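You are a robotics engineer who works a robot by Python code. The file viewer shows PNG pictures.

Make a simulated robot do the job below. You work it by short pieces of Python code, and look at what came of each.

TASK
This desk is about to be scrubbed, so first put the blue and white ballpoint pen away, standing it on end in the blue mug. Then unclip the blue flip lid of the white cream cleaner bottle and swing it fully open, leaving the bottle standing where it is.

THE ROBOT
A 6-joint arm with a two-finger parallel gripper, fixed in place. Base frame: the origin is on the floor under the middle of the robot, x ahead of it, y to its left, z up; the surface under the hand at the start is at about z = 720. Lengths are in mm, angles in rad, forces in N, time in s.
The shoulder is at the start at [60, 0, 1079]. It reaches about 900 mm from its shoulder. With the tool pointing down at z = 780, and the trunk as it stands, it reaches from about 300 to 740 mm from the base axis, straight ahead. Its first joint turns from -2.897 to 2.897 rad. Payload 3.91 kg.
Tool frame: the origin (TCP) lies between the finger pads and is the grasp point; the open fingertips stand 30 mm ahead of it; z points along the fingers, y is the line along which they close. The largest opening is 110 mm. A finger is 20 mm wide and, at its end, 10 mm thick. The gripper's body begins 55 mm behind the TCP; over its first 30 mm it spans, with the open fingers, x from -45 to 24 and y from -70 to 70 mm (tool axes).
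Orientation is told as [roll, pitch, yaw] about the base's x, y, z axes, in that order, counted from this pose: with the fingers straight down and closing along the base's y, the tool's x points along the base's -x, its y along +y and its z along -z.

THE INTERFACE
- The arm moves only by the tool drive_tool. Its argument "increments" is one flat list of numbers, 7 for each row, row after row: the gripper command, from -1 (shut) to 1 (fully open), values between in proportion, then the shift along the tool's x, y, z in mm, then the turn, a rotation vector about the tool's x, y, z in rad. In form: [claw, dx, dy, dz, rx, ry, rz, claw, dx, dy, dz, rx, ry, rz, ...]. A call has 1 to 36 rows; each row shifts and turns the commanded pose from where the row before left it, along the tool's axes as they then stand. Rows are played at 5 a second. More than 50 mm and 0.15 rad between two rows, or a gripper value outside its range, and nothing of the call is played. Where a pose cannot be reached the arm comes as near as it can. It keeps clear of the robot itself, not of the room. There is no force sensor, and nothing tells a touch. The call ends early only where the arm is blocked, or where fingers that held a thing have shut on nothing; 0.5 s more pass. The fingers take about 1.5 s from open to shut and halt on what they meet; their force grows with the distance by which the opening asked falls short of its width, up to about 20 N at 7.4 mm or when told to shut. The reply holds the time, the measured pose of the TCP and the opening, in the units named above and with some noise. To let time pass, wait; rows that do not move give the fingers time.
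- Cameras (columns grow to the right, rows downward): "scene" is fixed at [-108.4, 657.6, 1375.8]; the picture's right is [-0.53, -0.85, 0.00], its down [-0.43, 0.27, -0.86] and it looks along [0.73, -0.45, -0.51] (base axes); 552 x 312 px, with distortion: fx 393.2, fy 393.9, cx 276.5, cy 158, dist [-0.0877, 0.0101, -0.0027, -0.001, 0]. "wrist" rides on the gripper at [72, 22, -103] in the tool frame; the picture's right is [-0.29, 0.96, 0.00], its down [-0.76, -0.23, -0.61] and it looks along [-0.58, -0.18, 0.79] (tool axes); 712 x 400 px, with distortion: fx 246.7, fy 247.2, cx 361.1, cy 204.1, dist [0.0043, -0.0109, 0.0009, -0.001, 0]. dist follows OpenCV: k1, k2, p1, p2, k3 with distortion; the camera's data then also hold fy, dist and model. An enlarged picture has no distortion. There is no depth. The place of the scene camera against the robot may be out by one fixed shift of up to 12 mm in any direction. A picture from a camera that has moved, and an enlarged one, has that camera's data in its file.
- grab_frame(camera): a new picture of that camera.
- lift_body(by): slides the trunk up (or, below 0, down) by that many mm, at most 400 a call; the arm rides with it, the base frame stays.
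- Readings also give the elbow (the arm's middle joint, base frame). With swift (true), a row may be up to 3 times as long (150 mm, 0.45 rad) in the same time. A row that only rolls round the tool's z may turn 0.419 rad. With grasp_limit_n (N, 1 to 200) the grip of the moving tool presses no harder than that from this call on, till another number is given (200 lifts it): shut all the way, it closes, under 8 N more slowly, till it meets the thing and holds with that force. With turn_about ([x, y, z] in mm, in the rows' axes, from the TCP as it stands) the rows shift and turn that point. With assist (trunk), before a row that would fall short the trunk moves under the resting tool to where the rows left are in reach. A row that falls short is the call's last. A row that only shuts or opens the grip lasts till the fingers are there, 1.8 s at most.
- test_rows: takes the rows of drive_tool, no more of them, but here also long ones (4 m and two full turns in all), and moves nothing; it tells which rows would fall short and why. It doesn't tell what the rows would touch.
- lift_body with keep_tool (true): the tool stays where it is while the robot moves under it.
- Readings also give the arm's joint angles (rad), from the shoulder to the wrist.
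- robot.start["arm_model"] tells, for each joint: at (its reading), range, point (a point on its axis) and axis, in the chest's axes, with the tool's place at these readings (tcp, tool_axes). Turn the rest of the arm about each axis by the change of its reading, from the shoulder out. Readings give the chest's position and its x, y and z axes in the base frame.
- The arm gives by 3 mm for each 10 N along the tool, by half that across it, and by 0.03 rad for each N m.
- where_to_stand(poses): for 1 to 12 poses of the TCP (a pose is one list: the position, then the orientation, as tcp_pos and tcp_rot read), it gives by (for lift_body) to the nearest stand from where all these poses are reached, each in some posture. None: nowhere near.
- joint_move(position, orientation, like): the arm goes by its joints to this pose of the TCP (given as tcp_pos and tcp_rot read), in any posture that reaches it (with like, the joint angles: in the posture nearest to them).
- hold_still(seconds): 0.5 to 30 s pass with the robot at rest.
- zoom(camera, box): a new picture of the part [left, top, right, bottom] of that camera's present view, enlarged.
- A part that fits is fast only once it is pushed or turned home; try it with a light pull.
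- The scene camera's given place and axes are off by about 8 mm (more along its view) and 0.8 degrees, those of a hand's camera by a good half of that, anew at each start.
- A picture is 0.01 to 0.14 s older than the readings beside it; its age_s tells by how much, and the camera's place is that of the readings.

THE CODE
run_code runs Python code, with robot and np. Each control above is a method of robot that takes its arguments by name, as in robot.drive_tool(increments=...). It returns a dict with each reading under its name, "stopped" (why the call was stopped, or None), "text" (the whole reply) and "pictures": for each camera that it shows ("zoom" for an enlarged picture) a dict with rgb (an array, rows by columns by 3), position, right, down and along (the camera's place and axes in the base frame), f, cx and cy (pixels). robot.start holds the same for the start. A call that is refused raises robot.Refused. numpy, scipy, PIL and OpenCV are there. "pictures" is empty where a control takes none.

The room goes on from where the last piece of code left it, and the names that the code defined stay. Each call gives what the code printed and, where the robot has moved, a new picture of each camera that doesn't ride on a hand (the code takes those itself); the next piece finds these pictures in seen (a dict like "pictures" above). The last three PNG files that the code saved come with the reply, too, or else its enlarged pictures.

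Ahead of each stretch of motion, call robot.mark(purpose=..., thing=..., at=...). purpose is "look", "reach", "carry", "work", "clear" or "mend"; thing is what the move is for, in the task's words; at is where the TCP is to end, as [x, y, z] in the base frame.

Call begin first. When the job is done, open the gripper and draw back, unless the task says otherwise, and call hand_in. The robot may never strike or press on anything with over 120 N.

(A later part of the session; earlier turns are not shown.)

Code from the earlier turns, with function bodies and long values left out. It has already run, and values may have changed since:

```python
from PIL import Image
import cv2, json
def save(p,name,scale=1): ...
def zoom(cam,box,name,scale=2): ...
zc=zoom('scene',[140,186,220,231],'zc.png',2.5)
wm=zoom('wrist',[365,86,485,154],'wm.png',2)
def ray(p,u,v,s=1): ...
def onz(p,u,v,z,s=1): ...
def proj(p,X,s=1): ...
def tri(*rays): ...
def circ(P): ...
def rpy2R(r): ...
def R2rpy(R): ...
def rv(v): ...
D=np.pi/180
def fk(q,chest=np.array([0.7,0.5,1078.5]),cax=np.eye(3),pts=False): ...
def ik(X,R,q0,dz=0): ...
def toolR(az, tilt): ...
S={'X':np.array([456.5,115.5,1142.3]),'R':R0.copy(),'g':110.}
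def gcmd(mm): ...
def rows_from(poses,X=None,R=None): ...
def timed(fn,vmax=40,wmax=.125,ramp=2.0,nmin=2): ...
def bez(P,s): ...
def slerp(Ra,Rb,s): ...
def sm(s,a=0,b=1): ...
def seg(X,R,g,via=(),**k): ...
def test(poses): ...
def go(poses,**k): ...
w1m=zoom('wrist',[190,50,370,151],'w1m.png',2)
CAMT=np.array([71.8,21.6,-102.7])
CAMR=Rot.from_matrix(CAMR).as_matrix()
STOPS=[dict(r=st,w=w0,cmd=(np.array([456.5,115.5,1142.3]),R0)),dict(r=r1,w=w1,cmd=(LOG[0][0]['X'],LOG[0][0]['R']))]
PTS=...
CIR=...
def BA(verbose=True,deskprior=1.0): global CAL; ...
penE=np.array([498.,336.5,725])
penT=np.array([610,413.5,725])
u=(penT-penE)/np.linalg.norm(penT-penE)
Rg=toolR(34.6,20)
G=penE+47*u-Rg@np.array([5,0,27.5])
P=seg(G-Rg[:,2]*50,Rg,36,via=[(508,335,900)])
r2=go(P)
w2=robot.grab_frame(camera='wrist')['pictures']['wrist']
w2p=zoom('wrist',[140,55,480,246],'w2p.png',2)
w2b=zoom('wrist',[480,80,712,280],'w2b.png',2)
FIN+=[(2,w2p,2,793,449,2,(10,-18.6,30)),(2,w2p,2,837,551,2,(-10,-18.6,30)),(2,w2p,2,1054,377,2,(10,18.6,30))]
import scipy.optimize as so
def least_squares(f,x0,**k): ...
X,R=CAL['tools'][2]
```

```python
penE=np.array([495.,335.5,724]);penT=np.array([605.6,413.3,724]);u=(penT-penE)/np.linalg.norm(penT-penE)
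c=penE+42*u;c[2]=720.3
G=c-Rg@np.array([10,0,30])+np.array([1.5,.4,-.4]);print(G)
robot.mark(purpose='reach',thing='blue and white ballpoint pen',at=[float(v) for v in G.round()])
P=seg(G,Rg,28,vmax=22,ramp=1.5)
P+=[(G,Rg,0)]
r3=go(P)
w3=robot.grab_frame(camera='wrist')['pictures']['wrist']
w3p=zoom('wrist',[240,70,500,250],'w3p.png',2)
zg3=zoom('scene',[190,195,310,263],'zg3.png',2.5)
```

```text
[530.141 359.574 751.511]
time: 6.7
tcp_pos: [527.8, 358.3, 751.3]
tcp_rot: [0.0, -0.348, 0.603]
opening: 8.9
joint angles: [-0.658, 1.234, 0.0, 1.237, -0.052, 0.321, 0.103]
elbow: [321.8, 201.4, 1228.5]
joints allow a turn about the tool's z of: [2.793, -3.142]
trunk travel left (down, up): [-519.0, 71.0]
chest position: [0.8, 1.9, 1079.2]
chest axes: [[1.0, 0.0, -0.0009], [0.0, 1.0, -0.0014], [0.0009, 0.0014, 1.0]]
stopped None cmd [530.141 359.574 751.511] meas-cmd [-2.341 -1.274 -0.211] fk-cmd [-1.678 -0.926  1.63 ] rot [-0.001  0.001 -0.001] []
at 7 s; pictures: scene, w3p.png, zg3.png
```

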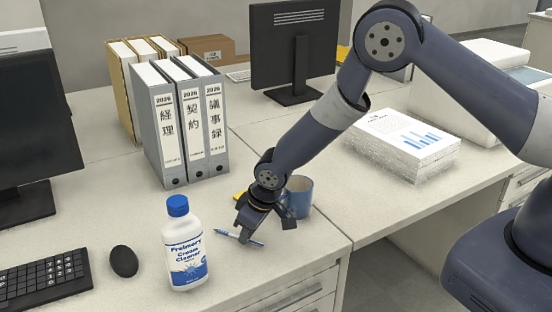

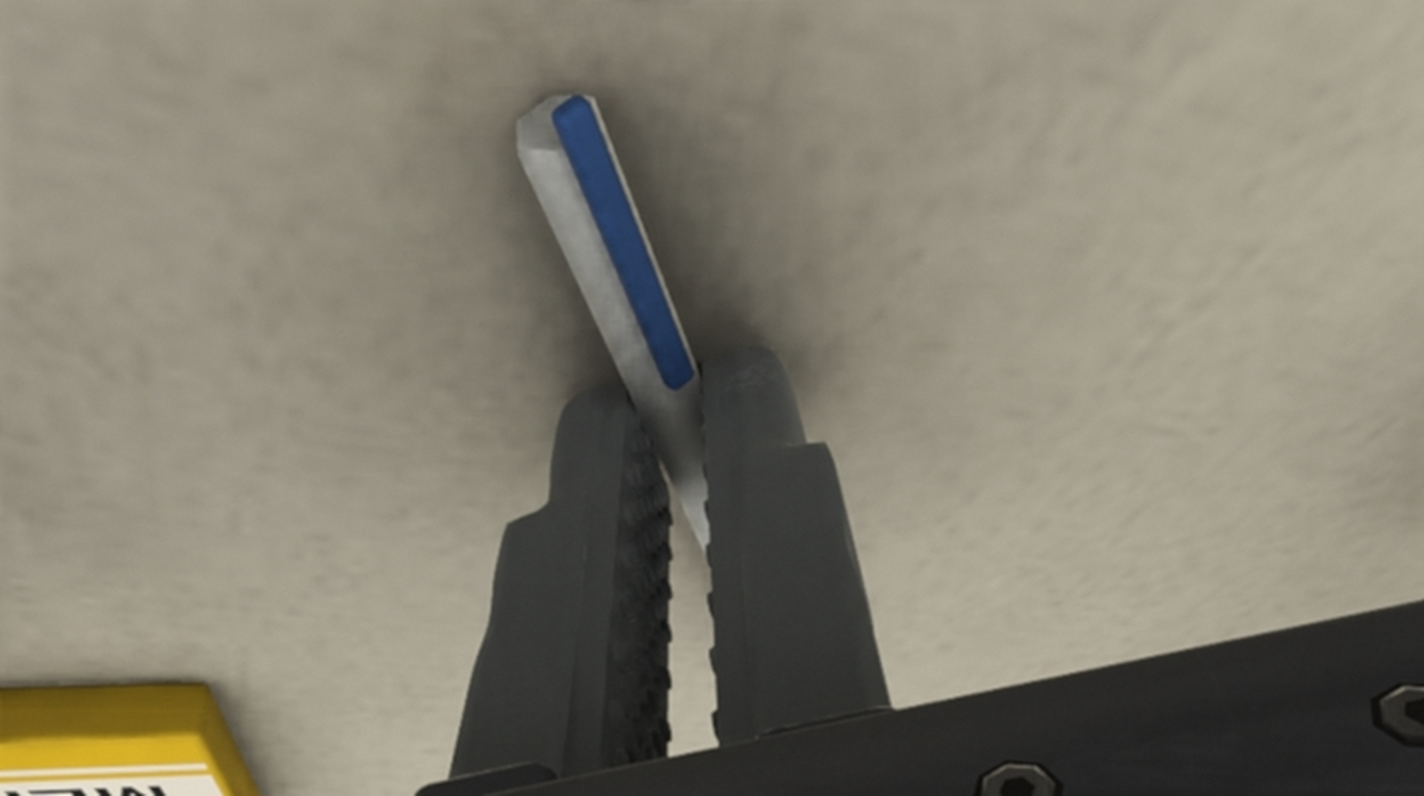

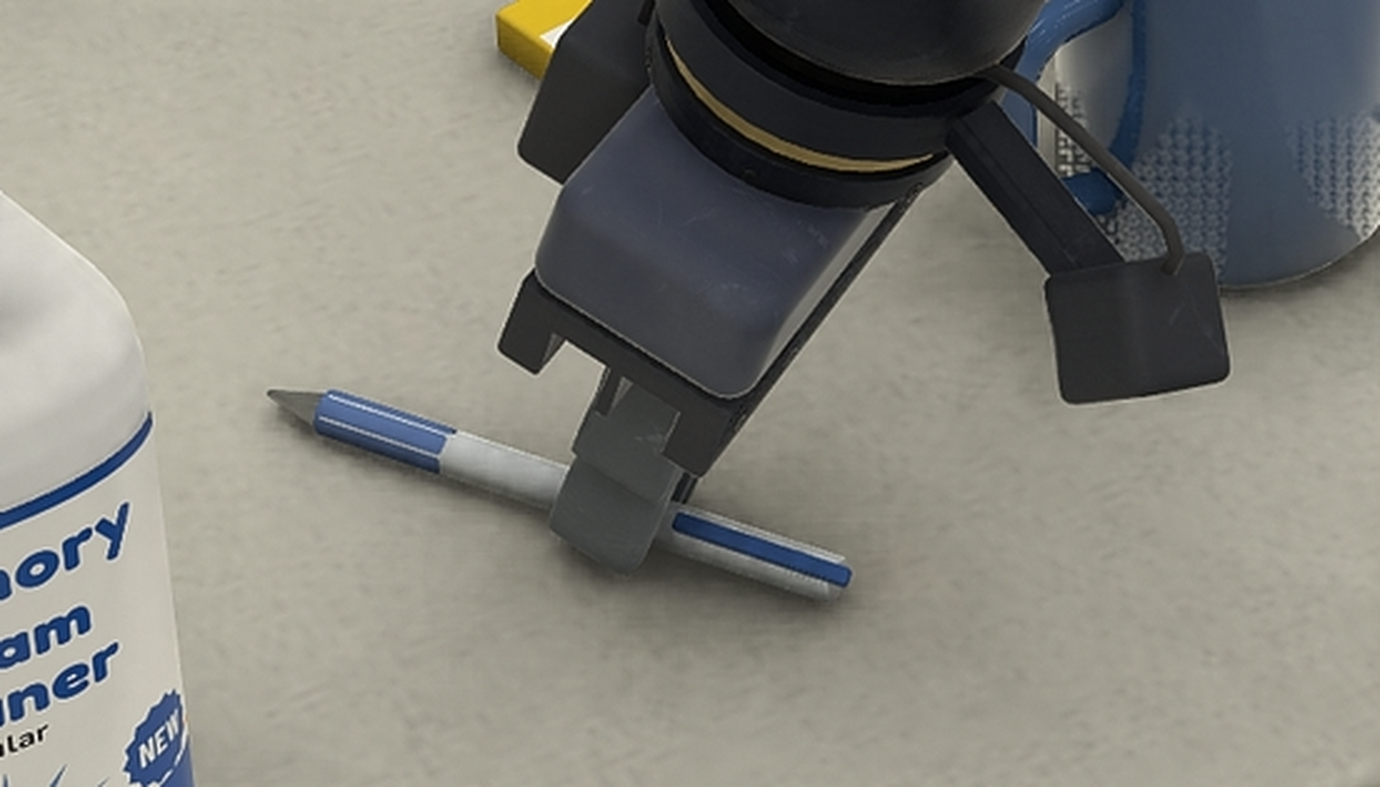

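```python
Xa=np.array([528.2,358.6,752]);tipT=Rg.T@(penT-Xa);print(tipT)
mug=np.array([566,194.8,0]);azf=108;df=np.array([np.cos(azf*D),np.sin(azf*D),0])
Rf=toolR(azf-180,-60)
Fdown=mug+8*df+[0,0,728]-Rf@tipT;Fup=mug+3*df+[0,0,838]-Rf@tipT;print(Fdown,Fup)
Xs=S['X'].copy()
def fn(s):
    t=sm(s,.06,1)*.5+.5*np.clip((s-.1)/.9,0,1)
    return bez([Xs,Xs+[0,0,170],Fup+[-20,90,30],Fup],s),toolR(34.6+(azf-180-34.6)*t,20-80*t),0
P=timed(fn,wmax=.135);q=np.array(r3['joint angles'])
for X,R,g in P:
    q,e=ik(X,R,q);print(X,X+R@tipT,q,round(e,1))
test(P)
```

```text
[-79.48    1.074  58.725]
[565.942 191.503 826.194] [567.487 186.748 936.194]
[530.16  359.483 761.179] [607.56  414.183 733.179] [-0.66   1.22   0.     1.234 -0.058  0.341  0.107] 0.0
[530.471 358.005 790.139] [607.919 412.588 762.047] [-0.657  1.154  0.     1.262 -0.051  0.379  0.099] 0.0
[531.359 353.778 822.313] [611.426 400.654 788.273] [-0.658  1.095  0.     1.238 -0.078  0.529  0.202] 0.0
[532.442 348.642 845.011] [614.258 385.735 803.814] [-0.653  1.068  0.     1.186 -0.077  0.69   0.294] 0.0
[533.65  342.93  862.853] [615.551 370.229 814.752] [-0.642  1.058  0.     1.126 -0.056  0.838  0.368] 0.0
[534.955 336.765 877.545] [615.311 354.561 822.836] [-0.624  1.058  0.     1.065 -0.025  0.975  0.433] 0.0
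[536.349 330.2   889.951] [613.61  339.071 828.969] [-0.602  1.065  0.     1.004  0.015  1.098  0.494] 0.0
[537.825 323.259 900.573] [610.579 324.05  833.692] [-0.575  1.076  0.     0.948  0.062  1.209  0.554] 0.0
[539.384 315.944 909.731] [606.398 309.739 837.36 ] [-0.543  1.089  0.     0.899  0.116  1.305  0.613] 0.0
[541.029 308.244 917.636] [601.294 296.328 840.222] [-0.509  1.101  0.     0.86   0.176  1.385  0.671] 0.0
[542.765 300.135 924.435] [595.524 283.952 842.451] [-0.471  1.111  0.     0.833  0.242  1.449  0.728] 0.0
[544.601 291.579 930.224] [589.377 272.681 844.173] [-0.431  1.117  0.     0.819  0.313  1.496  0.783] 0.0
[546.55  282.521 935.062] [583.159 262.516 845.472] [-0.388  1.121  0.     0.82   0.389  1.526  0.832] 0.0
[548.629 272.883 938.975] [577.186 253.379 846.395] [-0.344  1.12   0.     0.835  0.468  1.541  0.875] 0.0
[550.864 262.552 941.954] [571.778 245.107 846.953] [-0.298  1.117  0.     0.864  0.551  1.542  0.908] 0.0
[553.293 251.359 943.946] [567.251 237.424 847.107] [-0.25   1.111  0.     0.903  0.636  1.533  0.93 ] 0.0
[555.976 239.037 944.832] [563.922 229.909 846.749] [-0.201  1.106  0.     0.95   0.723  1.515  0.939] 0.0
[559.02  225.119 944.371] [562.119 221.894 845.645] [-0.15   1.102  0.     1.004  0.812  1.494  0.934] 0.0
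[562.643 208.636 942.027] [562.243 212.178 843.264] [-0.095  1.103  0.     1.059  0.903  1.473  0.914] 0.0
[566.077 193.101 938.191] [564.022 202.125 839.798] [-0.05   1.11   0.     1.097  0.97   1.461  0.888] 0.0
[567.487 186.748 936.194] [565.073 197.653 838.   ] [-0.032  1.114  0.     1.108  0.991  1.459  0.877] 0.0
21 rows: every row is in reach
at 7 s; pictures: scene
```

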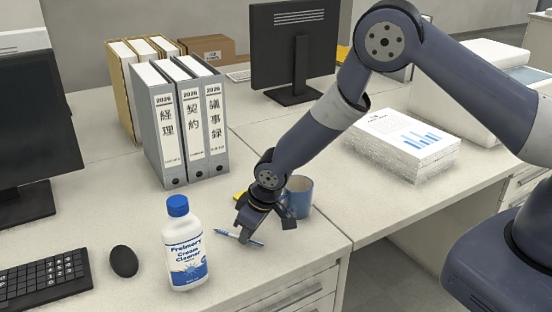

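```python
robot.mark(purpose='carry',thing='blue and white ballpoint pen',at=[float(v) for v in Fdown.round()])
r4=go(P)
w4=robot.grab_frame(camera='wrist')['pictures']['wrist'];save(w4,'w4.png',2)
w4p=zoom('wrist',[200,70,560,272],'w4p.png',2)
zg4=zoom('scene',[215,110,415,225],'zg4.png',2.5)
```

```text
time: 11.4
tcp_pos: [566.6, 185.9, 936.8]
tcp_rot: [-0.01, 1.047, -1.266]
opening: 8.9
joint angles: [-0.03, 1.108, 0.0, 1.117, 0.991, 1.459, 0.876]
elbow: [370.1, 10.2, 1271.3]
joints allow a turn about the tool's z of: [2.094, -3.84]
trunk travel left (down, up): [-519.0, 71.0]
chest position: [1.2, 0.6, 1079.4]
chest axes: [[1.0, 0.0, -0.0012], [0.0, 1.0, -0.0006], [0.0012, 0.0006, 1.0]]
stopped None cmd [567.487 186.748 936.194] meas-cmd [-0.887 -0.848  0.606] fk-cmd [-1.294 -1.339  1.636] rot [-0.002  0.005 -0.001] []
at 11 s; pictures: scene, w4.png, w4p.png, zg4.png
```

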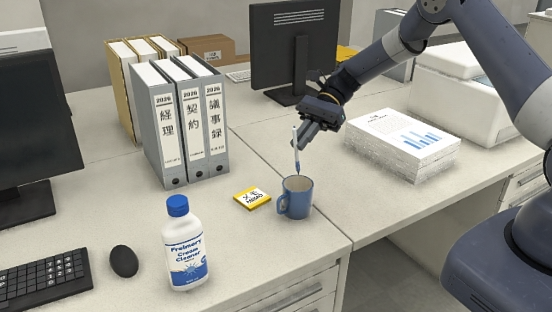

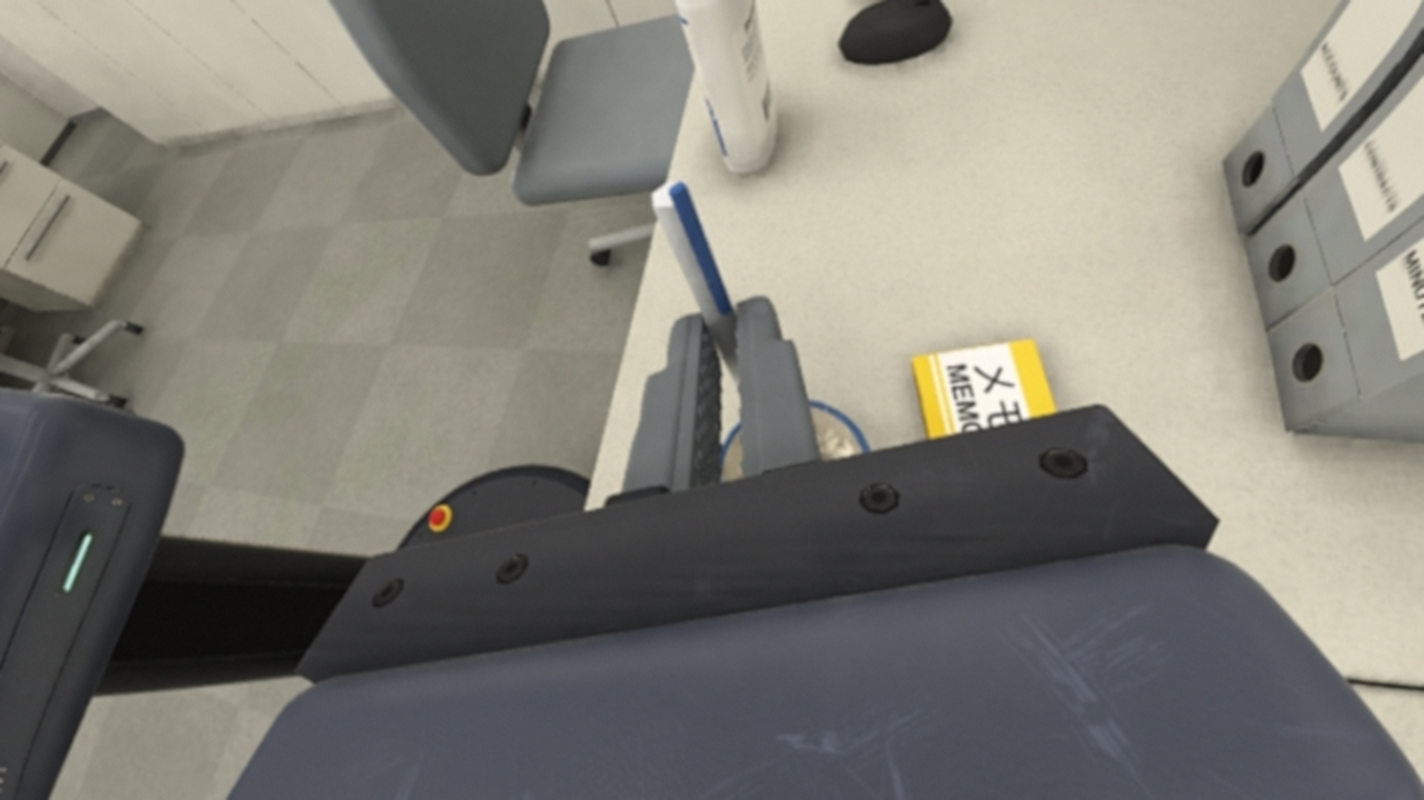

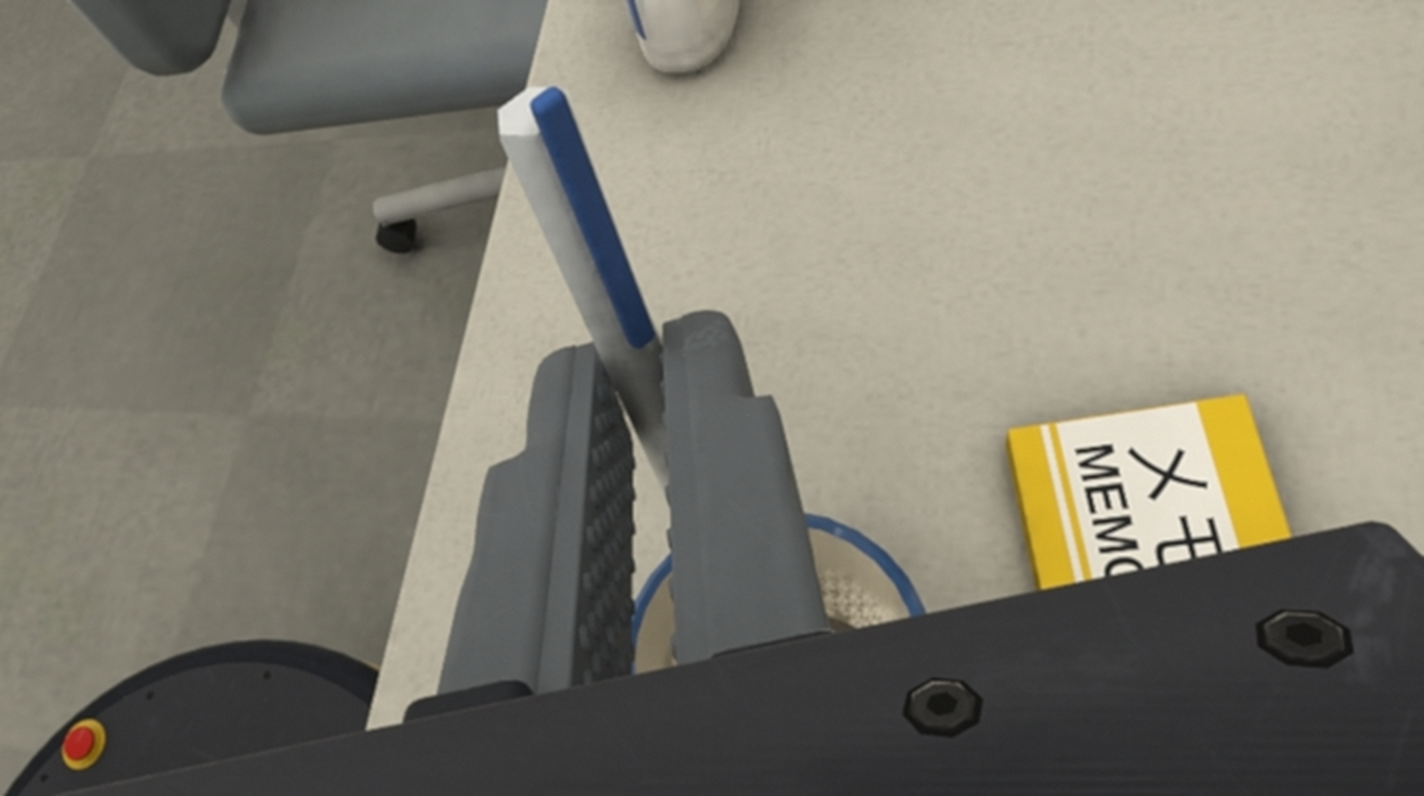

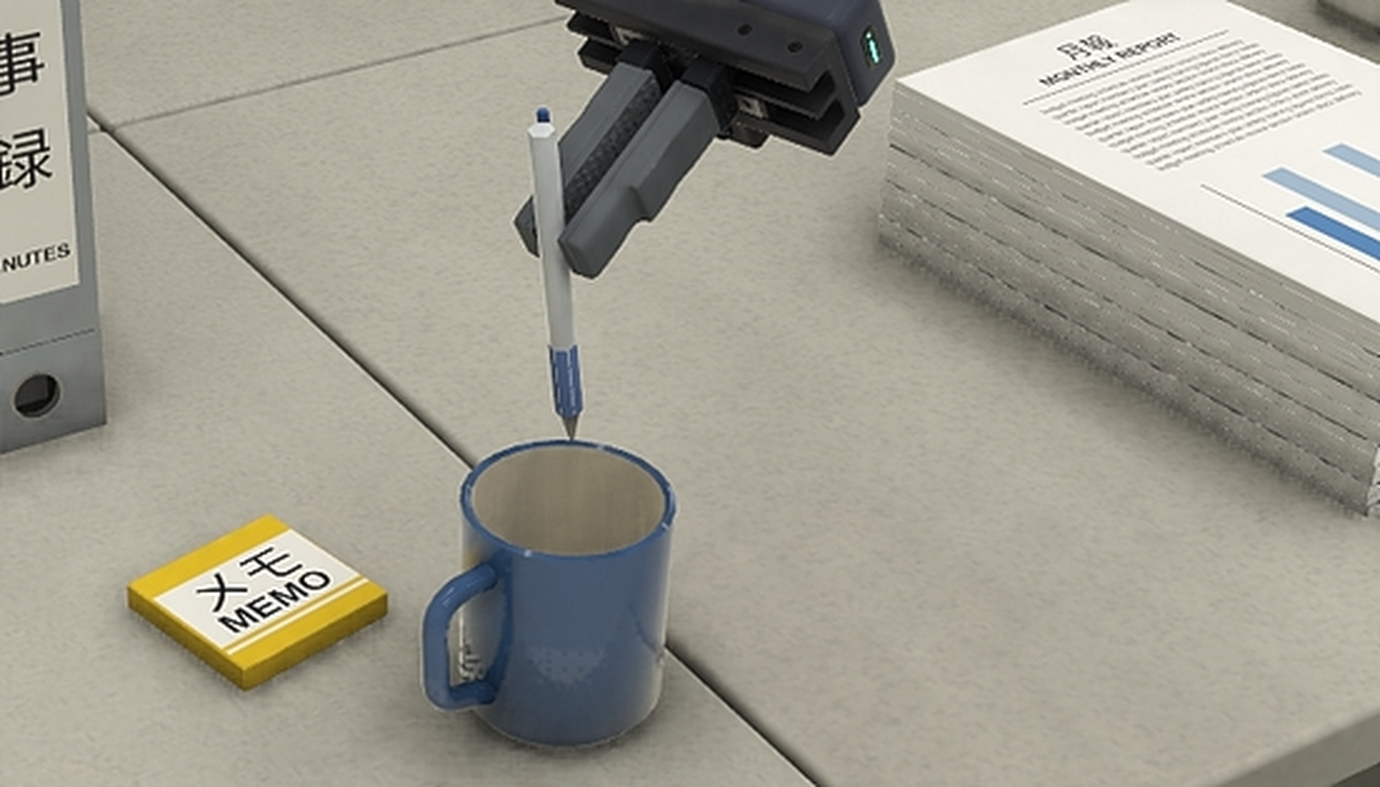

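```python
STOPS.append(dict(r=r4,w=w4,cmd=(S['X'].copy(),S['R'].copy())))
PTS['mB'].append((3,w4p,2,1057,424));PTS['mC'].append((3,w4p,2,1197,403))
CIR['mug'].append((3,w4p,2,[(815,514),(860,532),(900,568),(924,608),(660,564),(637,602)]))
BA(deskprior=1)
def cal(p,c=None):
    o,R=CAL['cams'][c];q=dict(p);q.update(position=o,right=R[:,0],down=R[:,1],along=R[:,2]);return q
def calw(p,X,R):
    x=CAL['x'];Rc=R@rv(x[9:12])@CAMR;q=dict(p);q.update(position=X+R@(CAMT+x[6:9]),right=Rc[:,0],down=Rc[:,1],along=Rc[:,2]);return q
X,R=CAL['tools'][3]
print('tip',X+R@tipT,proj(cal(zg4),X+R@tipT,2.5))
for z in (722,725,728,731,734):
    a=[onz(cal(w1m,1),a,b,z,2) for a,b in [(485,290),(505,360),(560,435),(640,490),(730,504)]]+[onz(cal(wm,0),a,b,z,2) for a,b in [(500,477),(580,492),(680,455),(760,365),(792,265)]]
    print(z,circ(a))
print('chair seat',onz(cal(w4,3),520,200,450,2),'back',[onz(cal(w4,3),480,172,z,2) for z in (550,650)],[onz(cal(w4,3),335,5,z,2) for z in (800,900)])
print('desk edge',onz(cal(w4,3),690,70,720,2),onz(cal(w4,3),590,490,720,2))
```

```text
fin 1 1 [-4.391 -2.541]
fin 2 2 [2.324 5.289]
cost 25.2882890053222 scene [  6.082  -1.183 -14.001] [-0.324  0.402  1.181] wrist [ 0.889 -1.195 -2.174] [ 0.28   0.065 -0.277] 0.9088393368302186
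[[-0.21  -0.773 -0.559  0.001  0.001 -0.   ]
 [ 0.784 -0.513 -0.197 -0.    -0.001 -0.   ]
 [ 0.102  0.65  -0.764  0.001  0.001  0.   ]
 [ 0.587  0.22  -0.622  0.001 -0.    -0.001]]
mA [656.677 232.571 731.532]
mB [641.567 302.842 731.587]
mC [683.606 311.743 731.802]
mD [699.096 241.605 731.632]
mbot1 [626.316 300.238 719.833]
mbot2 [642.302 227.967 719.826]
tip [606.013 413.571 723.819]
end [495.24  335.722 722.824]
clip [522.357 358.532 728.583]
tabL [456.039 525.372 928.463]
tabR [456.025 512.404 928.461]
lab1 [468.783 482.673 738.943]
lab2 [468.341 482.156 853.168]
hole3 [826.678 298.436 744.923]
bind [827.172 266.723 720.014]
mug [566.462 194.967 809.337  39.873]
top [479.228 519.27  933.68   18.888]
seam [479.237 519.292 923.749  20.082]
bot [479.247 519.296 910.182  20.074]
tip [564.363 196.975 837.989] [[569.711 437.399]]
722 (array([567.526, 194.444]), np.float64(35.53386266884544), np.float64(0.5009111964034173))
725 (array([567.072, 194.635]), np.float64(34.67302005817646), np.float64(0.4026039840418029))
728 (array([566.623, 194.815]), np.float64(33.81619446664866), np.float64(0.40821354510779073))
731 (array([566.179, 194.982]), np.float64(32.96400882309927), np.float64(0.5207243563734371))
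734 (array([565.74 , 195.137]), np.float64(32.11720160835452), np.float64(0.6948155884194661))
chair seat [-60.274 741.728 450.   ] back [array([-54.215, 708.488, 550.   ]), array([ 77.023, 595.237, 650.   ])] [array([-82.756, 737.413, 800.   ]), array([190.325, 500.052, 900.   ])]
desk edge [395.343 631.34  720.   ] [402.612 186.19  720.   ]
at 11 s; pictures: none, as the robot has not moved
```

```python
Fd=Fdown+np.array([.8,.6,-.7])
r5=go(seg(Fd,Rf,0,vmax=30,ramp=2))
zg5=zoom('scene',[235,150,375,229],'zg5.png',2)
robot.mark(purpose='clear',thing='blue and white ballpoint pen',at=[float(v) for v in Fd.round()])
r6=go([(Fd,Rf,30)])
zg6=zoom('scene',[235,150,375,229],'zg6.png',2)
w6p=zoom('wrist',[200,50,560,252],'w6p.png',1.5)
```

```text
time: 13.1
tcp_pos: [565.7, 191.7, 825.7]
tcp_rot: [-0.008, 1.044, -1.265]
opening: 8.9
joint angles: [-0.038, 1.34, 0.0, 1.03, 1.014, 1.375, 0.756]
elbow: [409.4, 12.5, 1194.9]
joints allow a turn about the tool's z of: [2.269, -3.665]
trunk travel left (down, up): [-519.0, 71.0]
chest position: [1.2, 0.6, 1079.4]
chest axes: [[1.0, 0.0, -0.0012], [0.0, 1.0, -0.0006], [0.0012, 0.0006, 1.0]]
stopped None cmd [566.742 192.103 825.494] meas-cmd [-1.042 -0.403  0.206] fk-cmd [-1.138 -2.328  1.761] rot [-0.004  0.003 -0.001] []
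time: 13.8
tcp_pos: [566.2, 190.8, 825.6]
tcp_rot: [-0.01, 1.044, -1.266]
opening: 29.9
joint angles: [-0.038, 1.342, 0.0, 1.03, 1.014, 1.374, 0.756]
elbow: [407.1, 14.9, 1189.3]
joints allow a turn about the tool's z of: [2.269, -3.665]
trunk travel left (down, up): [-519.0, 71.0]
chest position: [1.3, 0.7, 1079.4]
chest axes: [[1.0, 0.0, -0.0013], [0.0, 1.0, -0.0006], [0.0013, 0.0006, 1.0]]
stopped None cmd [566.742 192.103 825.494] meas-cmd [-0.542 -1.303  0.106] fk-cmd [-1.413 -2.275  0.552] rot [-0.005  0.004 -0.001] []
at 14 s; pictures: scene, zg5.png, zg6.png, w6p.png
```

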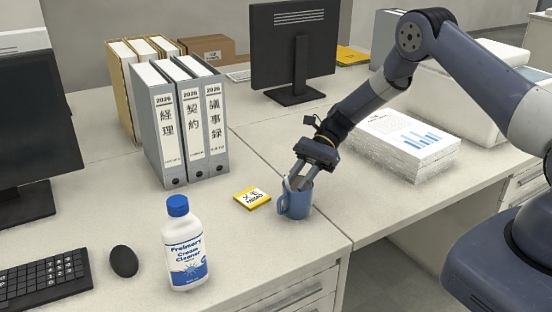

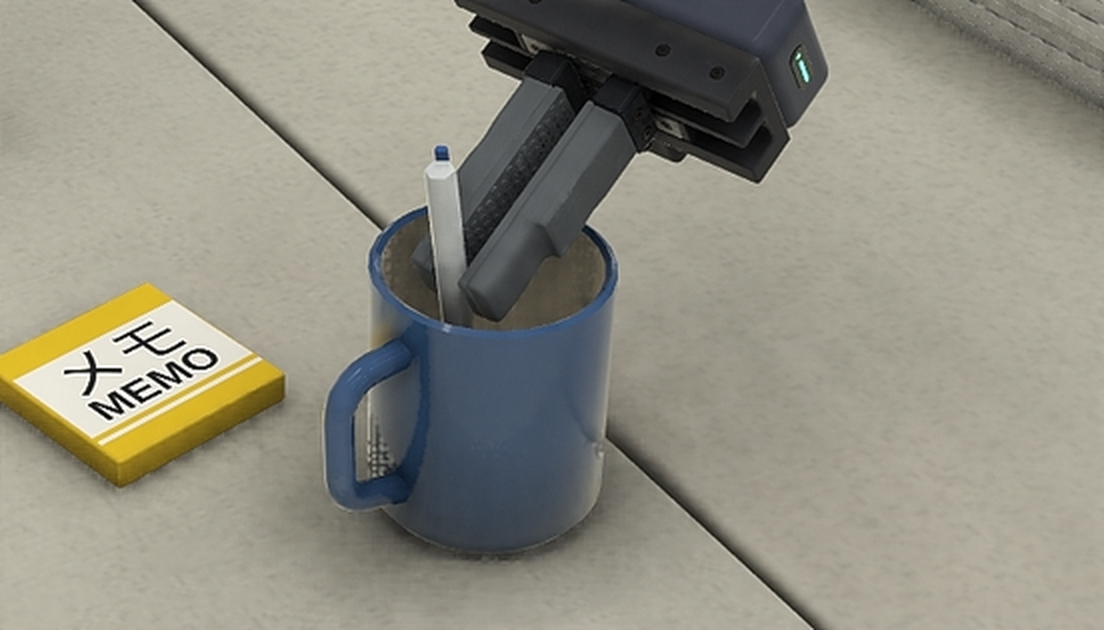

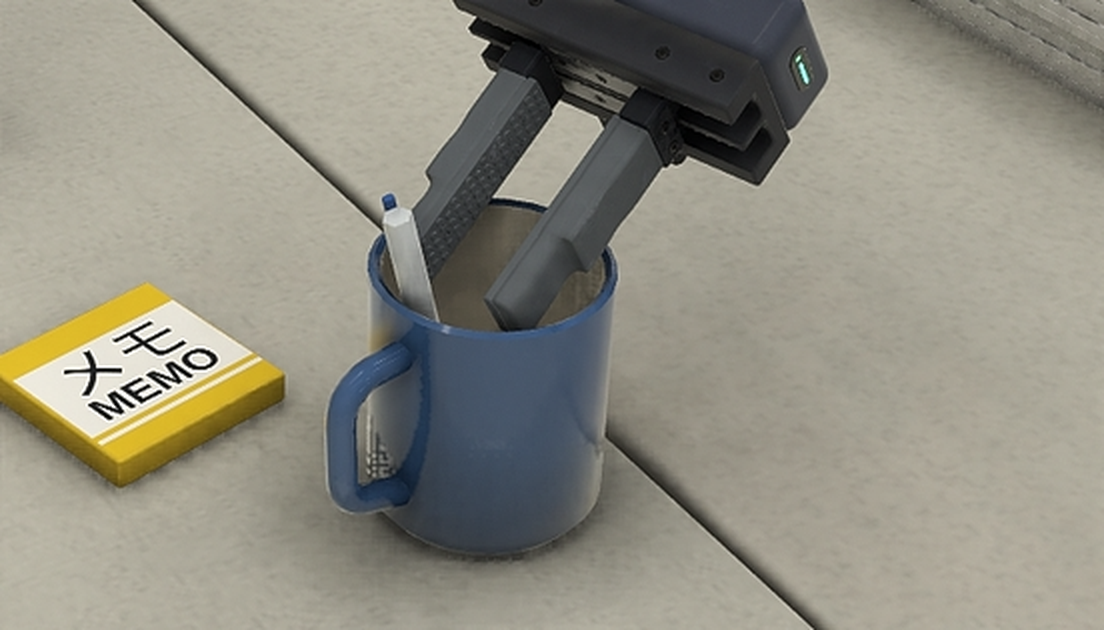

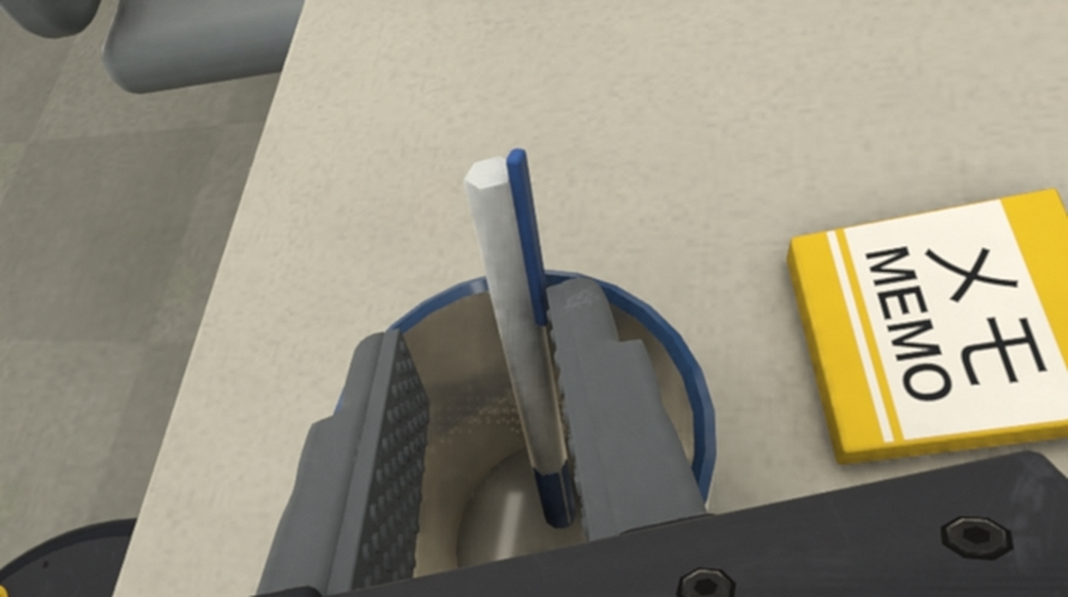

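```python
from scipy.spatial import cKDTree
Rup=np.array([[0,1,0],[0,0,1],[1,0,0]],float)   # tool x up, y = +x, z = +y
def Rphi(phi): return rv([0,(phi-90)*D,0])@Rup     # phi: pushing pad's normal, from +z toward +x
def box(x,y,z,st=4):
    g=np.meshgrid(*[np.linspace(a,b,max(2,int((b-a)/st)+1)) for a,b in(x,y,z)]);return np.c_[g[0].ravel(),g[1].ravel(),g[2].ravel()]
def hand(w):
    h=w/2
    return np.vstack([box((-10,10),(h,h+10),(3,30),3),box((-10,10),(-h-10,-h),(3,30),3),box((-10,10),(h,h+16),(-55,3)),box((-10,10),(-h-16,-h),(-55,3)),
      box((-24,24),(-70,70),(-115,-55),10),box((-50,-24),(-25,25),(-130,-75),10),box((55,100),(0,48),(-130,-85),10),box((-45,45),(-45,45),(-250,-115),15)])
def cyl(c,rx,ry,z0,z1):
    a=np.linspace(0,2*np.pi,80);return np.vstack([np.c_[c[0]+rx*np.cos(a),c[1]+ry*np.sin(a),a*0+z] for z in np.linspace(z0,z1,max(2,int((z1-z0)/2)))])
cap=np.array([479.2,519.3])
OB={'mug':cKDTree(cyl(mug,38,38,720,809.5)),'pen':cKDTree(np.linspace([563,203,727],[557,240,857],60)),
 'bottle':cKDTree(np.vstack([cyl(cap,25,43,720,875)]+[cyl(cap,25-5*t,43-23*t,875+35*t,876+35*t) for t in np.linspace(0,1,12)]+[cyl(cap,20.1,20.1,910,934),box((455.3,459),(512,526),(925.5,928.7),1)]))}
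def clear(X,R,w):
    H=hand(w)@R.T+X;return {k:round(float(t.query(H)[0].min()),1) for k,t in OB.items()}
W=40.
Rp=Rphi(5);edgeT=np.array([-10,-W/2,0]);Xp=np.array([451,507,921])-Rp@edgeT;print(Xp,R2rpy(Rp))
Xs,Rs_=S['X'].copy(),S['R'].copy()
X1=Xs-Rs_[:,2]*22+[-8,0,42]
Pa=timed(lambda s:(bez([Xs,Xs-Rs_[:,2]*20+[0,0,12],X1],s),Rs_,30),vmax=30,ramp=1)
def fn(s):
    return bez([Xs,Xs-Rs_[:,2]*55+[0,0,70],[470,170,945],[425,350,942],Xp],s),slerp(Rs_,Rp,sm(s,.1,.95)*.6+.4*np.clip((s-.15)/.8,0,1)),30+(W-30)*(s>.3)
P=timed(fn,wmax=.135);q=np.array(r6['joint angles'])
for X,R,g in P:
    q,e=ik(X,R,q);print(X,q,round(e,1),clear(X,R,g))
test(P)
```

```text
[442.781 507.    941.795] [1.571 0.087 0.   ]
[567.696 188.21  834.105] [-0.035  1.329  0.     1.027  1.01   1.385  0.764] 0.0 {'mug': 8.9, 'pen': 16.6, 'bottle': 269.7}
[565.703 178.287 860.618] [-0.017  1.266  0.     1.068  0.995  1.408  0.777] 0.0 {'mug': 28.4, 'pen': 28.9, 'bottle': 278.5}
[552.447 174.929 889.279] [-0.006  1.172  0.     1.183  1.026  1.388  0.67 ] 0.0 {'mug': 54.5, 'pen': 39.4, 'bottle': 277.5}
[538.132 180.499 904.761] [-0.007  1.107  0.     1.293  1.09   1.348  0.503] 0.0 {'mug': 69.1, 'pen': 42.5, 'bottle': 269.2}
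[524.187 190.591 915.153] [-0.019  1.061  0.     1.389  1.165  1.314  0.332] 0.0 {'mug': 80.5, 'pen': 49.8, 'bottle': 257.6}
[510.795 204.103 922.719] [-0.039  1.028  0.     1.472  1.251  1.287  0.157] 0.0 {'mug': 91.1, 'pen': 61.3, 'bottle': 244.2}
[498.042 220.665 928.418] [-0.068  1.007  0.     1.542  1.344  1.27  -0.02 ] 0.0 {'mug': 102.6, 'pen': 76.3, 'bottle': 229.0}
[485.999 240.217 932.757] [-0.107  0.998  0.     1.6    1.444  1.263 -0.198] 0.0 {'mug': 102.7, 'pen': 93.9, 'bottle': 211.9}
[474.745 262.918 936.047] [-0.156  0.999  0.     1.643  1.55   1.265 -0.372] 0.0 {'mug': 102.6, 'pen': 97.8, 'bottle': 192.0}
[464.391 289.165 938.486] [-0.218  1.01   0.     1.67   1.659  1.277 -0.541] 0.0 {'mug': 105.0, 'pen': 88.3, 'bottle': 167.2}
[455.106 319.72  940.212] [-0.291  1.03   0.     1.676  1.77   1.293 -0.699] 0.0 {'mug': 104.8, 'pen': 85.7, 'bottle': 137.7}
[447.273 355.599 941.309] [-0.377  1.06   0.     1.657  1.88   1.309 -0.84 ] 0.0 {'mug': 106.6, 'pen': 91.6, 'bottle': 103.6}
[442.081 393.226 941.813] [-0.462  1.094  0.     1.612  1.976  1.316 -0.944] 0.0 {'mug': 106.0, 'pen': 92.1, 'bottle': 70.8}
[439.647 431.136 941.938] [-0.54   1.13   0.     1.545  2.054  1.307 -1.01 ] 0.0 {'mug': 102.3, 'pen': 89.7, 'bottle': 42.3}
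[439.876 469.123 941.88 ] [-0.609  1.167  0.     1.459  2.115  1.281 -1.041] 0.0 {'mug': 98.4, 'pen': 85.2, 'bottle': 15.6}
[441.799 497.552 941.811] [-0.655  1.191  0.     1.388  2.146  1.239 -1.019] 0.0 {'mug': 103.2, 'pen': 82.9, 'bottle': 6.9}
[442.781 507.    941.795] [-0.669  1.199  0.     1.362  2.154  1.223 -1.008] 0.0 {'mug': 106.0, 'pen': 83.4, 'bottle': 6.2}
17 rows: every row is in reach
at 14 s; pictures: scene
```

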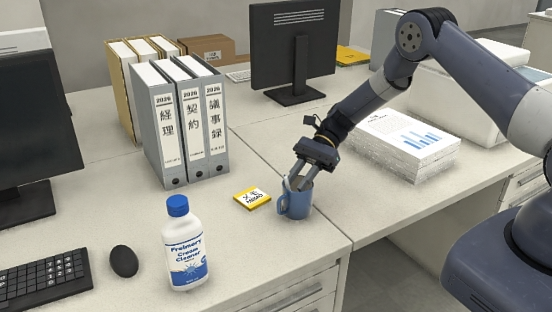

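```python
robot.mark(purpose='clear',thing='blue and white ballpoint pen',at=[float(v) for v in P[2][0].round()])
go(P[:3])
robot.mark(purpose='reach',thing='blue flip lid of the white cream cleaner bottle',at=[float(v) for v in Xp.round()])
r7=go(P[3:])
w7=robot.grab_frame(camera='wrist')['pictures']['wrist'];save(w7,'w7.png',2)
w7p=zoom('wrist',[290,135,470,236],'w7p.png',2)
zg7=zoom('scene',[140,180,234,233],'zg7.png',2.5)
```

```text
time: 15.5
tcp_pos: [551.9, 175.8, 889.0]
tcp_rot: [0.168, 1.051, -1.107]
opening: 29.9
joint angles: [-0.005, 1.168, 0.0, 1.189, 1.028, 1.384, 0.67]
elbow: [382.9, -0.8, 1249.3]
joints allow a turn about the tool's z of: [2.269, -3.665]
trunk travel left (down, up): [-519.0, 71.0]
chest position: [1.2, 0.6, 1079.4]
chest axes: [[1.0, 0.0, -0.0012], [0.0, 1.0, -0.0006], [0.0012, 0.0006, 1.0]]
stopped None cmd [552.447 174.929 889.279] meas-cmd [-0.547  0.871 -0.279] fk-cmd [-0.189 -0.254  0.812] rot [-0.002  0.002 -0.004] []
time: 19.3
tcp_pos: [442.8, 505.3, 944.7]
tcp_rot: [1.569, 0.088, 0.002]
opening: 39.6
joint angles: [-0.663, 1.189, 0.0, 1.375, 2.149, 1.227, -1.007]
elbow: [318.8, 203.0, 1242.7]
joints allow a turn about the tool's z of: [4.014, -1.92]
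trunk travel left (down, up): [-519.0, 71.0]
chest position: [0.3, 1.4, 1079.0]
chest axes: [[1.0, 0.0, -0.0008], [0.0, 1.0, -0.0013], [0.0008, 0.0013, 1.0]]
stopped None cmd [442.781 507.    941.795] meas-cmd [ 0.019 -1.7    2.905] fk-cmd [-0.823 -3.089  2.241] rot [-0.002  0.001  0.002] []
at 19 s; pictures: scene, w7.png, w7p.png, zg7.png
```

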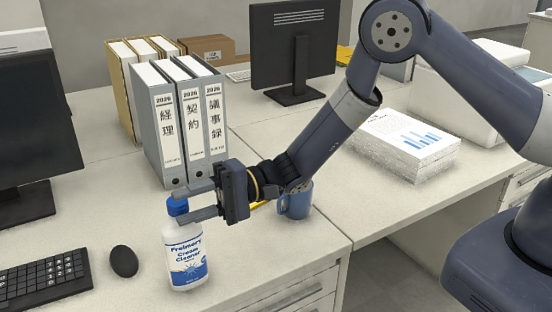

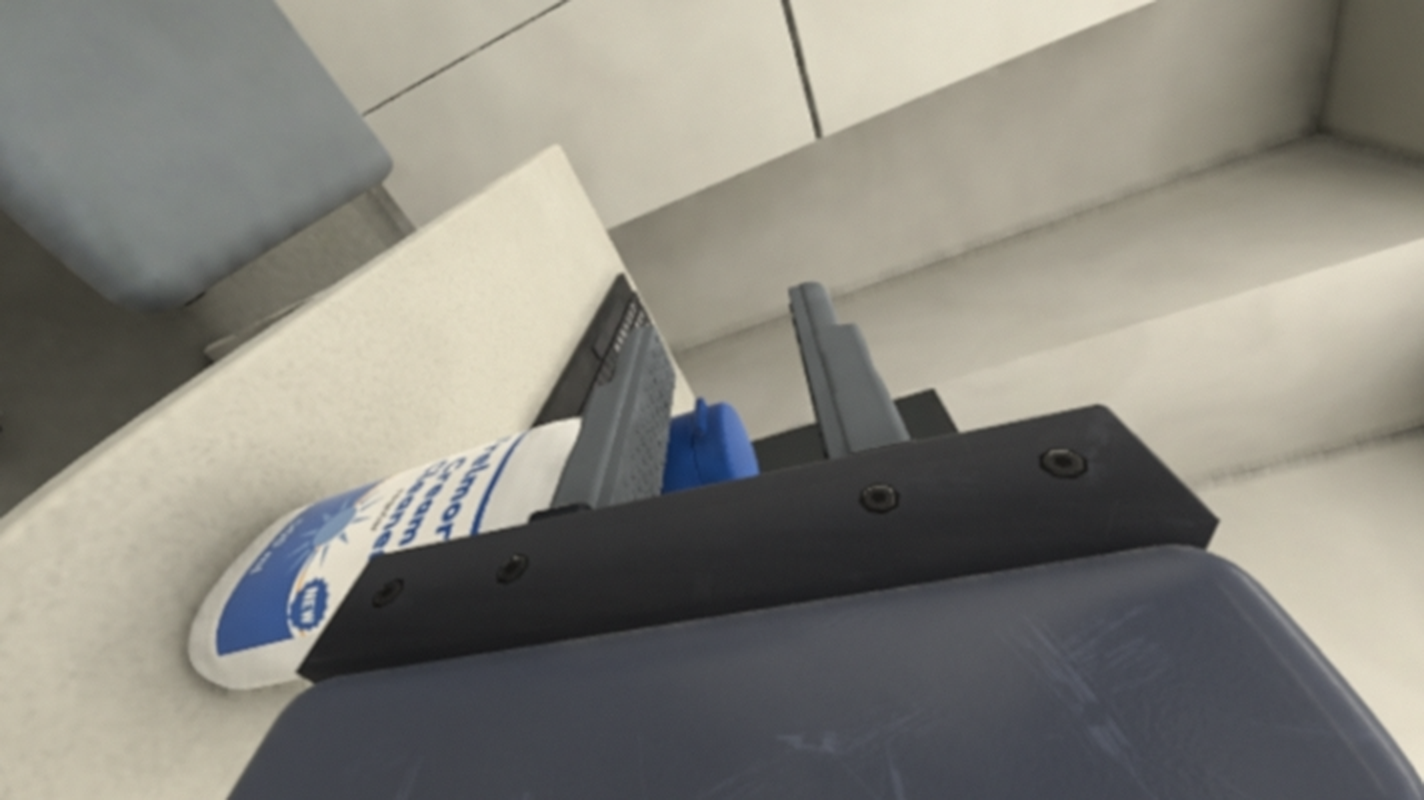

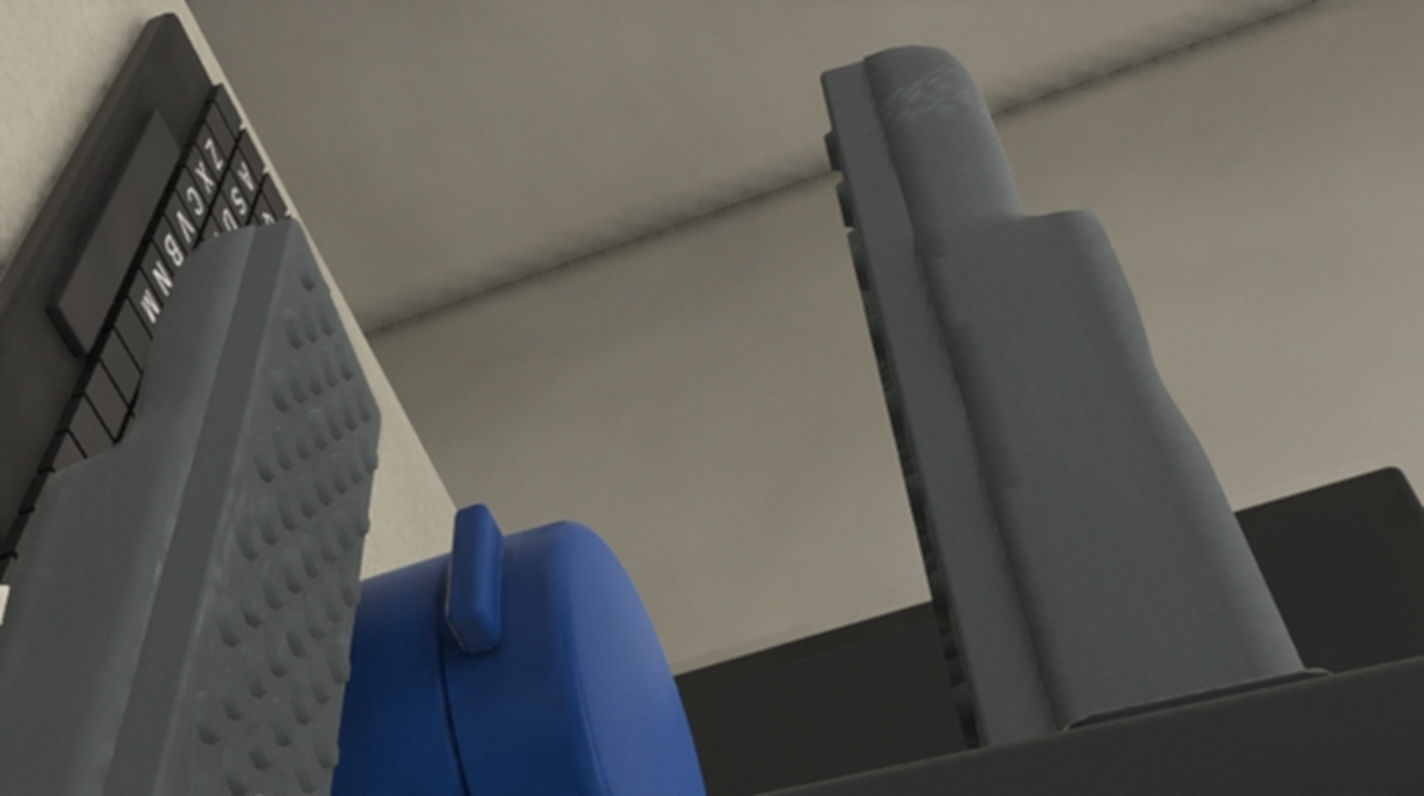

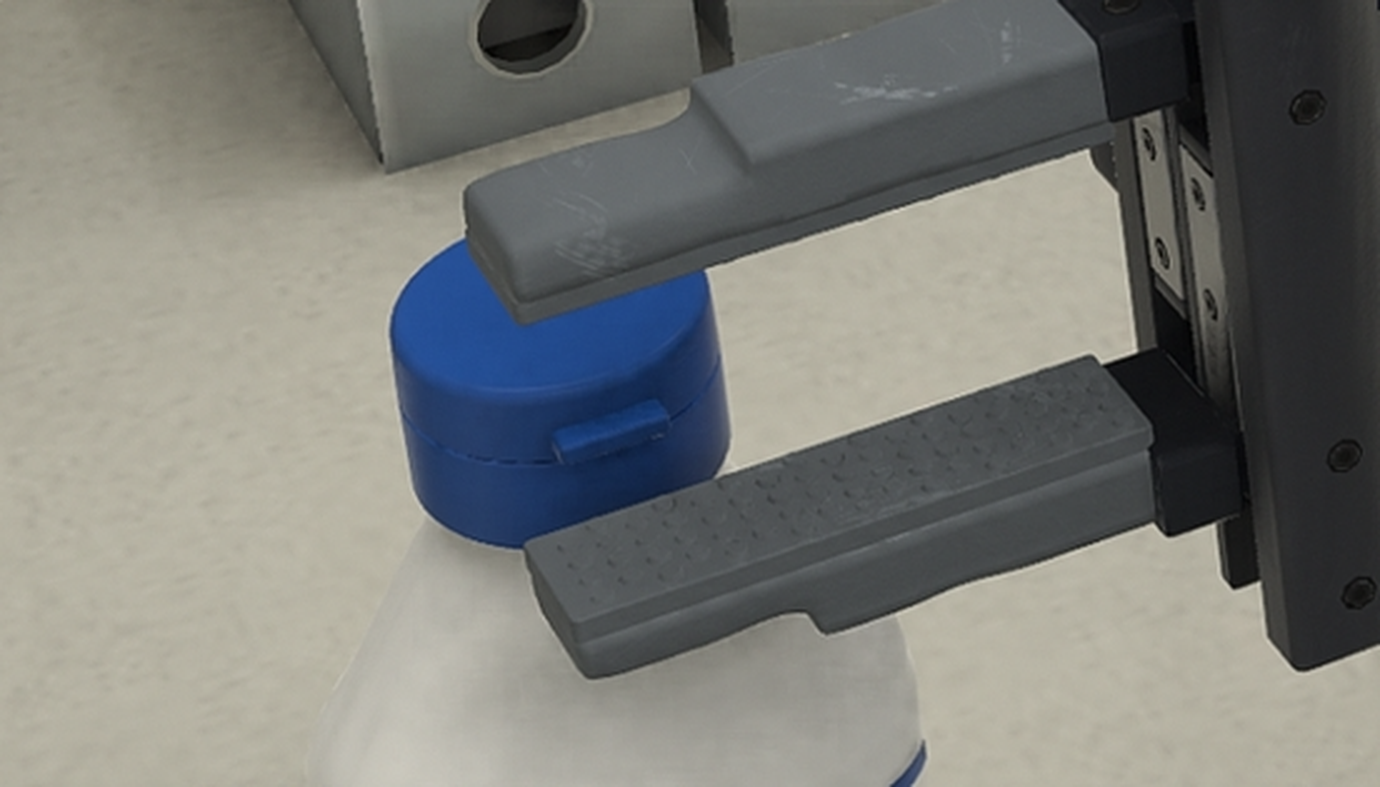

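```python
STOPS.append(dict(r=r7,w=w7,cmd=(S['X']+[-.5,-1.5,1.5],S['R'].copy())))
PTS['tabL'].append((4,w7p,2,486,505));PTS['tabR'].append((4,w7p,2,483,612))
PTS['tabLb']=[(None,zc,2.5,663,444),(4,w7p,2,456,513)];PTS['tabRb']=[(None,zc,2.5,786,406),(4,w7p,2,447,620)]
FIN+=[(4,w7p,2,297,217,4,(10,-19.9,30)),(4,w7p,2,383,415,4,(-10,-19.9,30)),(4,w7p,2,819,73,4,(10,19.9,30)),
 (None,zg7,2.5,523,542,4,(-10,-19.9,30)),(None,zg7,2.5,575,624,4,(10,-19.9,30)),(None,zg7,2.5,522,326,4,(10,19.9,30))]
CIR['seam'].append((4,w7p,2,[(441,660),(450,725),(466,790)]))
BA(deskprior=1)
X,R=CAL['tools'][4]
print('tcp',X,'edge',X+R@np.array([-10,-19.9,12]),'cmd edge',S['X']+S['R']@np.array([-10,-20,12]))
def overlay(p,name,curves,s=2.5):
    im=np.array(Image.fromarray(p['rgb']).resize((int(p['rgb'].shape[1]*s),int(p['rgb'].shape[0]*s)),Image.LANCZOS))
    for C,col in curves:
        for a,b in proj(p,C,s): cv2.circle(im,(int(round(a)),int(round(b))),1,col,-1)
    Image.fromarray(im).save(name)
def ring(c,n=120):
    a=np.linspace(0,2*np.pi,n);return np.c_[c[0]+c[3]*np.cos(a),c[1]+c[3]*np.sin(a),a*0+c[2]]
def padline(X,R,w):
    return np.vstack([np.linspace([-10,-w/2,-50],[-10,-w/2,30],60),np.linspace([-10,-w/2,30],[10,-w/2,30],20),np.linspace([10,-w/2,-50],[10,-w/2,30],60)])@R.T+X
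cv=[(ring(CAL['cir'][n]),(255,255,0)) for n in('seam','bot')]+[(padline(X,R,39.8),(255,0,0))]
overlay(cal(w7p,4),'o1.png',cv,2);overlay(cal(zg7),'o2.png',cv)
zb7=zoom('scene',[95,185,295,298],'zb7.png',2.5)
zbase7=robot.zoom(camera='scene',box=[140,248,234,301])['pictures']['zoom']
```

```text
fin 0 0 [-2.196 -5.078]
fin 2 2 [2.684 4.972]
fin 4 4 [-0.341  6.266]
cost 30.96815643701515 scene [  5.905   0.883 -12.704] [-0.306  0.424  1.076] wrist [ 0.892 -1.313 -2.516] [ 0.203  0.093 -0.221] 0.9254204893335054
[[-0.251 -0.942 -0.352  0.     0.001 -0.   ]
 [ 0.969 -0.306  0.03   0.    -0.001 -0.   ]
 [ 0.153  1.036 -0.704  0.001  0.001  0.   ]
 [ 0.645  0.357 -0.562  0.001 -0.    -0.001]
 [-0.411 -0.712 -1.392  0.     0.     0.001]]
mA [656.742 232.766 731.367]
mB [641.803 303.118 731.376]
mC [683.932 311.979 731.565]
mD [699.226 241.754 731.443]
mbot1 [626.343 300.585 719.787]
mbot2 [642.186 228.256 719.809]
tip [606.293 414.14  723.747]
end [495.278 336.279 722.668]
clip [522.465 359.112 728.462]
tabL [456.357 526.381 928.815]
tabR [456.425 513.172 928.97 ]
lab1 [468.88  483.488 739.089]
lab2 [468.521 482.699 853.647]
hole3 [826.947 298.471 744.873]
bind [827.291 266.746 719.995]
tabLb [456.148 526.588 926.294]
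tabRb [456.334 513.237 926.122]
mug [566.46  195.13  809.221  39.919]
top [479.634 520.17  934.     18.92 ]
seam [479.646 520.188 923.8    19.957]
bot [479.657 520.189 910.26   19.958]
tcp [442.389 504.588 943.308] edge [450.558 516.585 922.588] cmd edge [451. 519. 921.]
at 19 s; pictures: o1.png, o2.png, zb7.png
```

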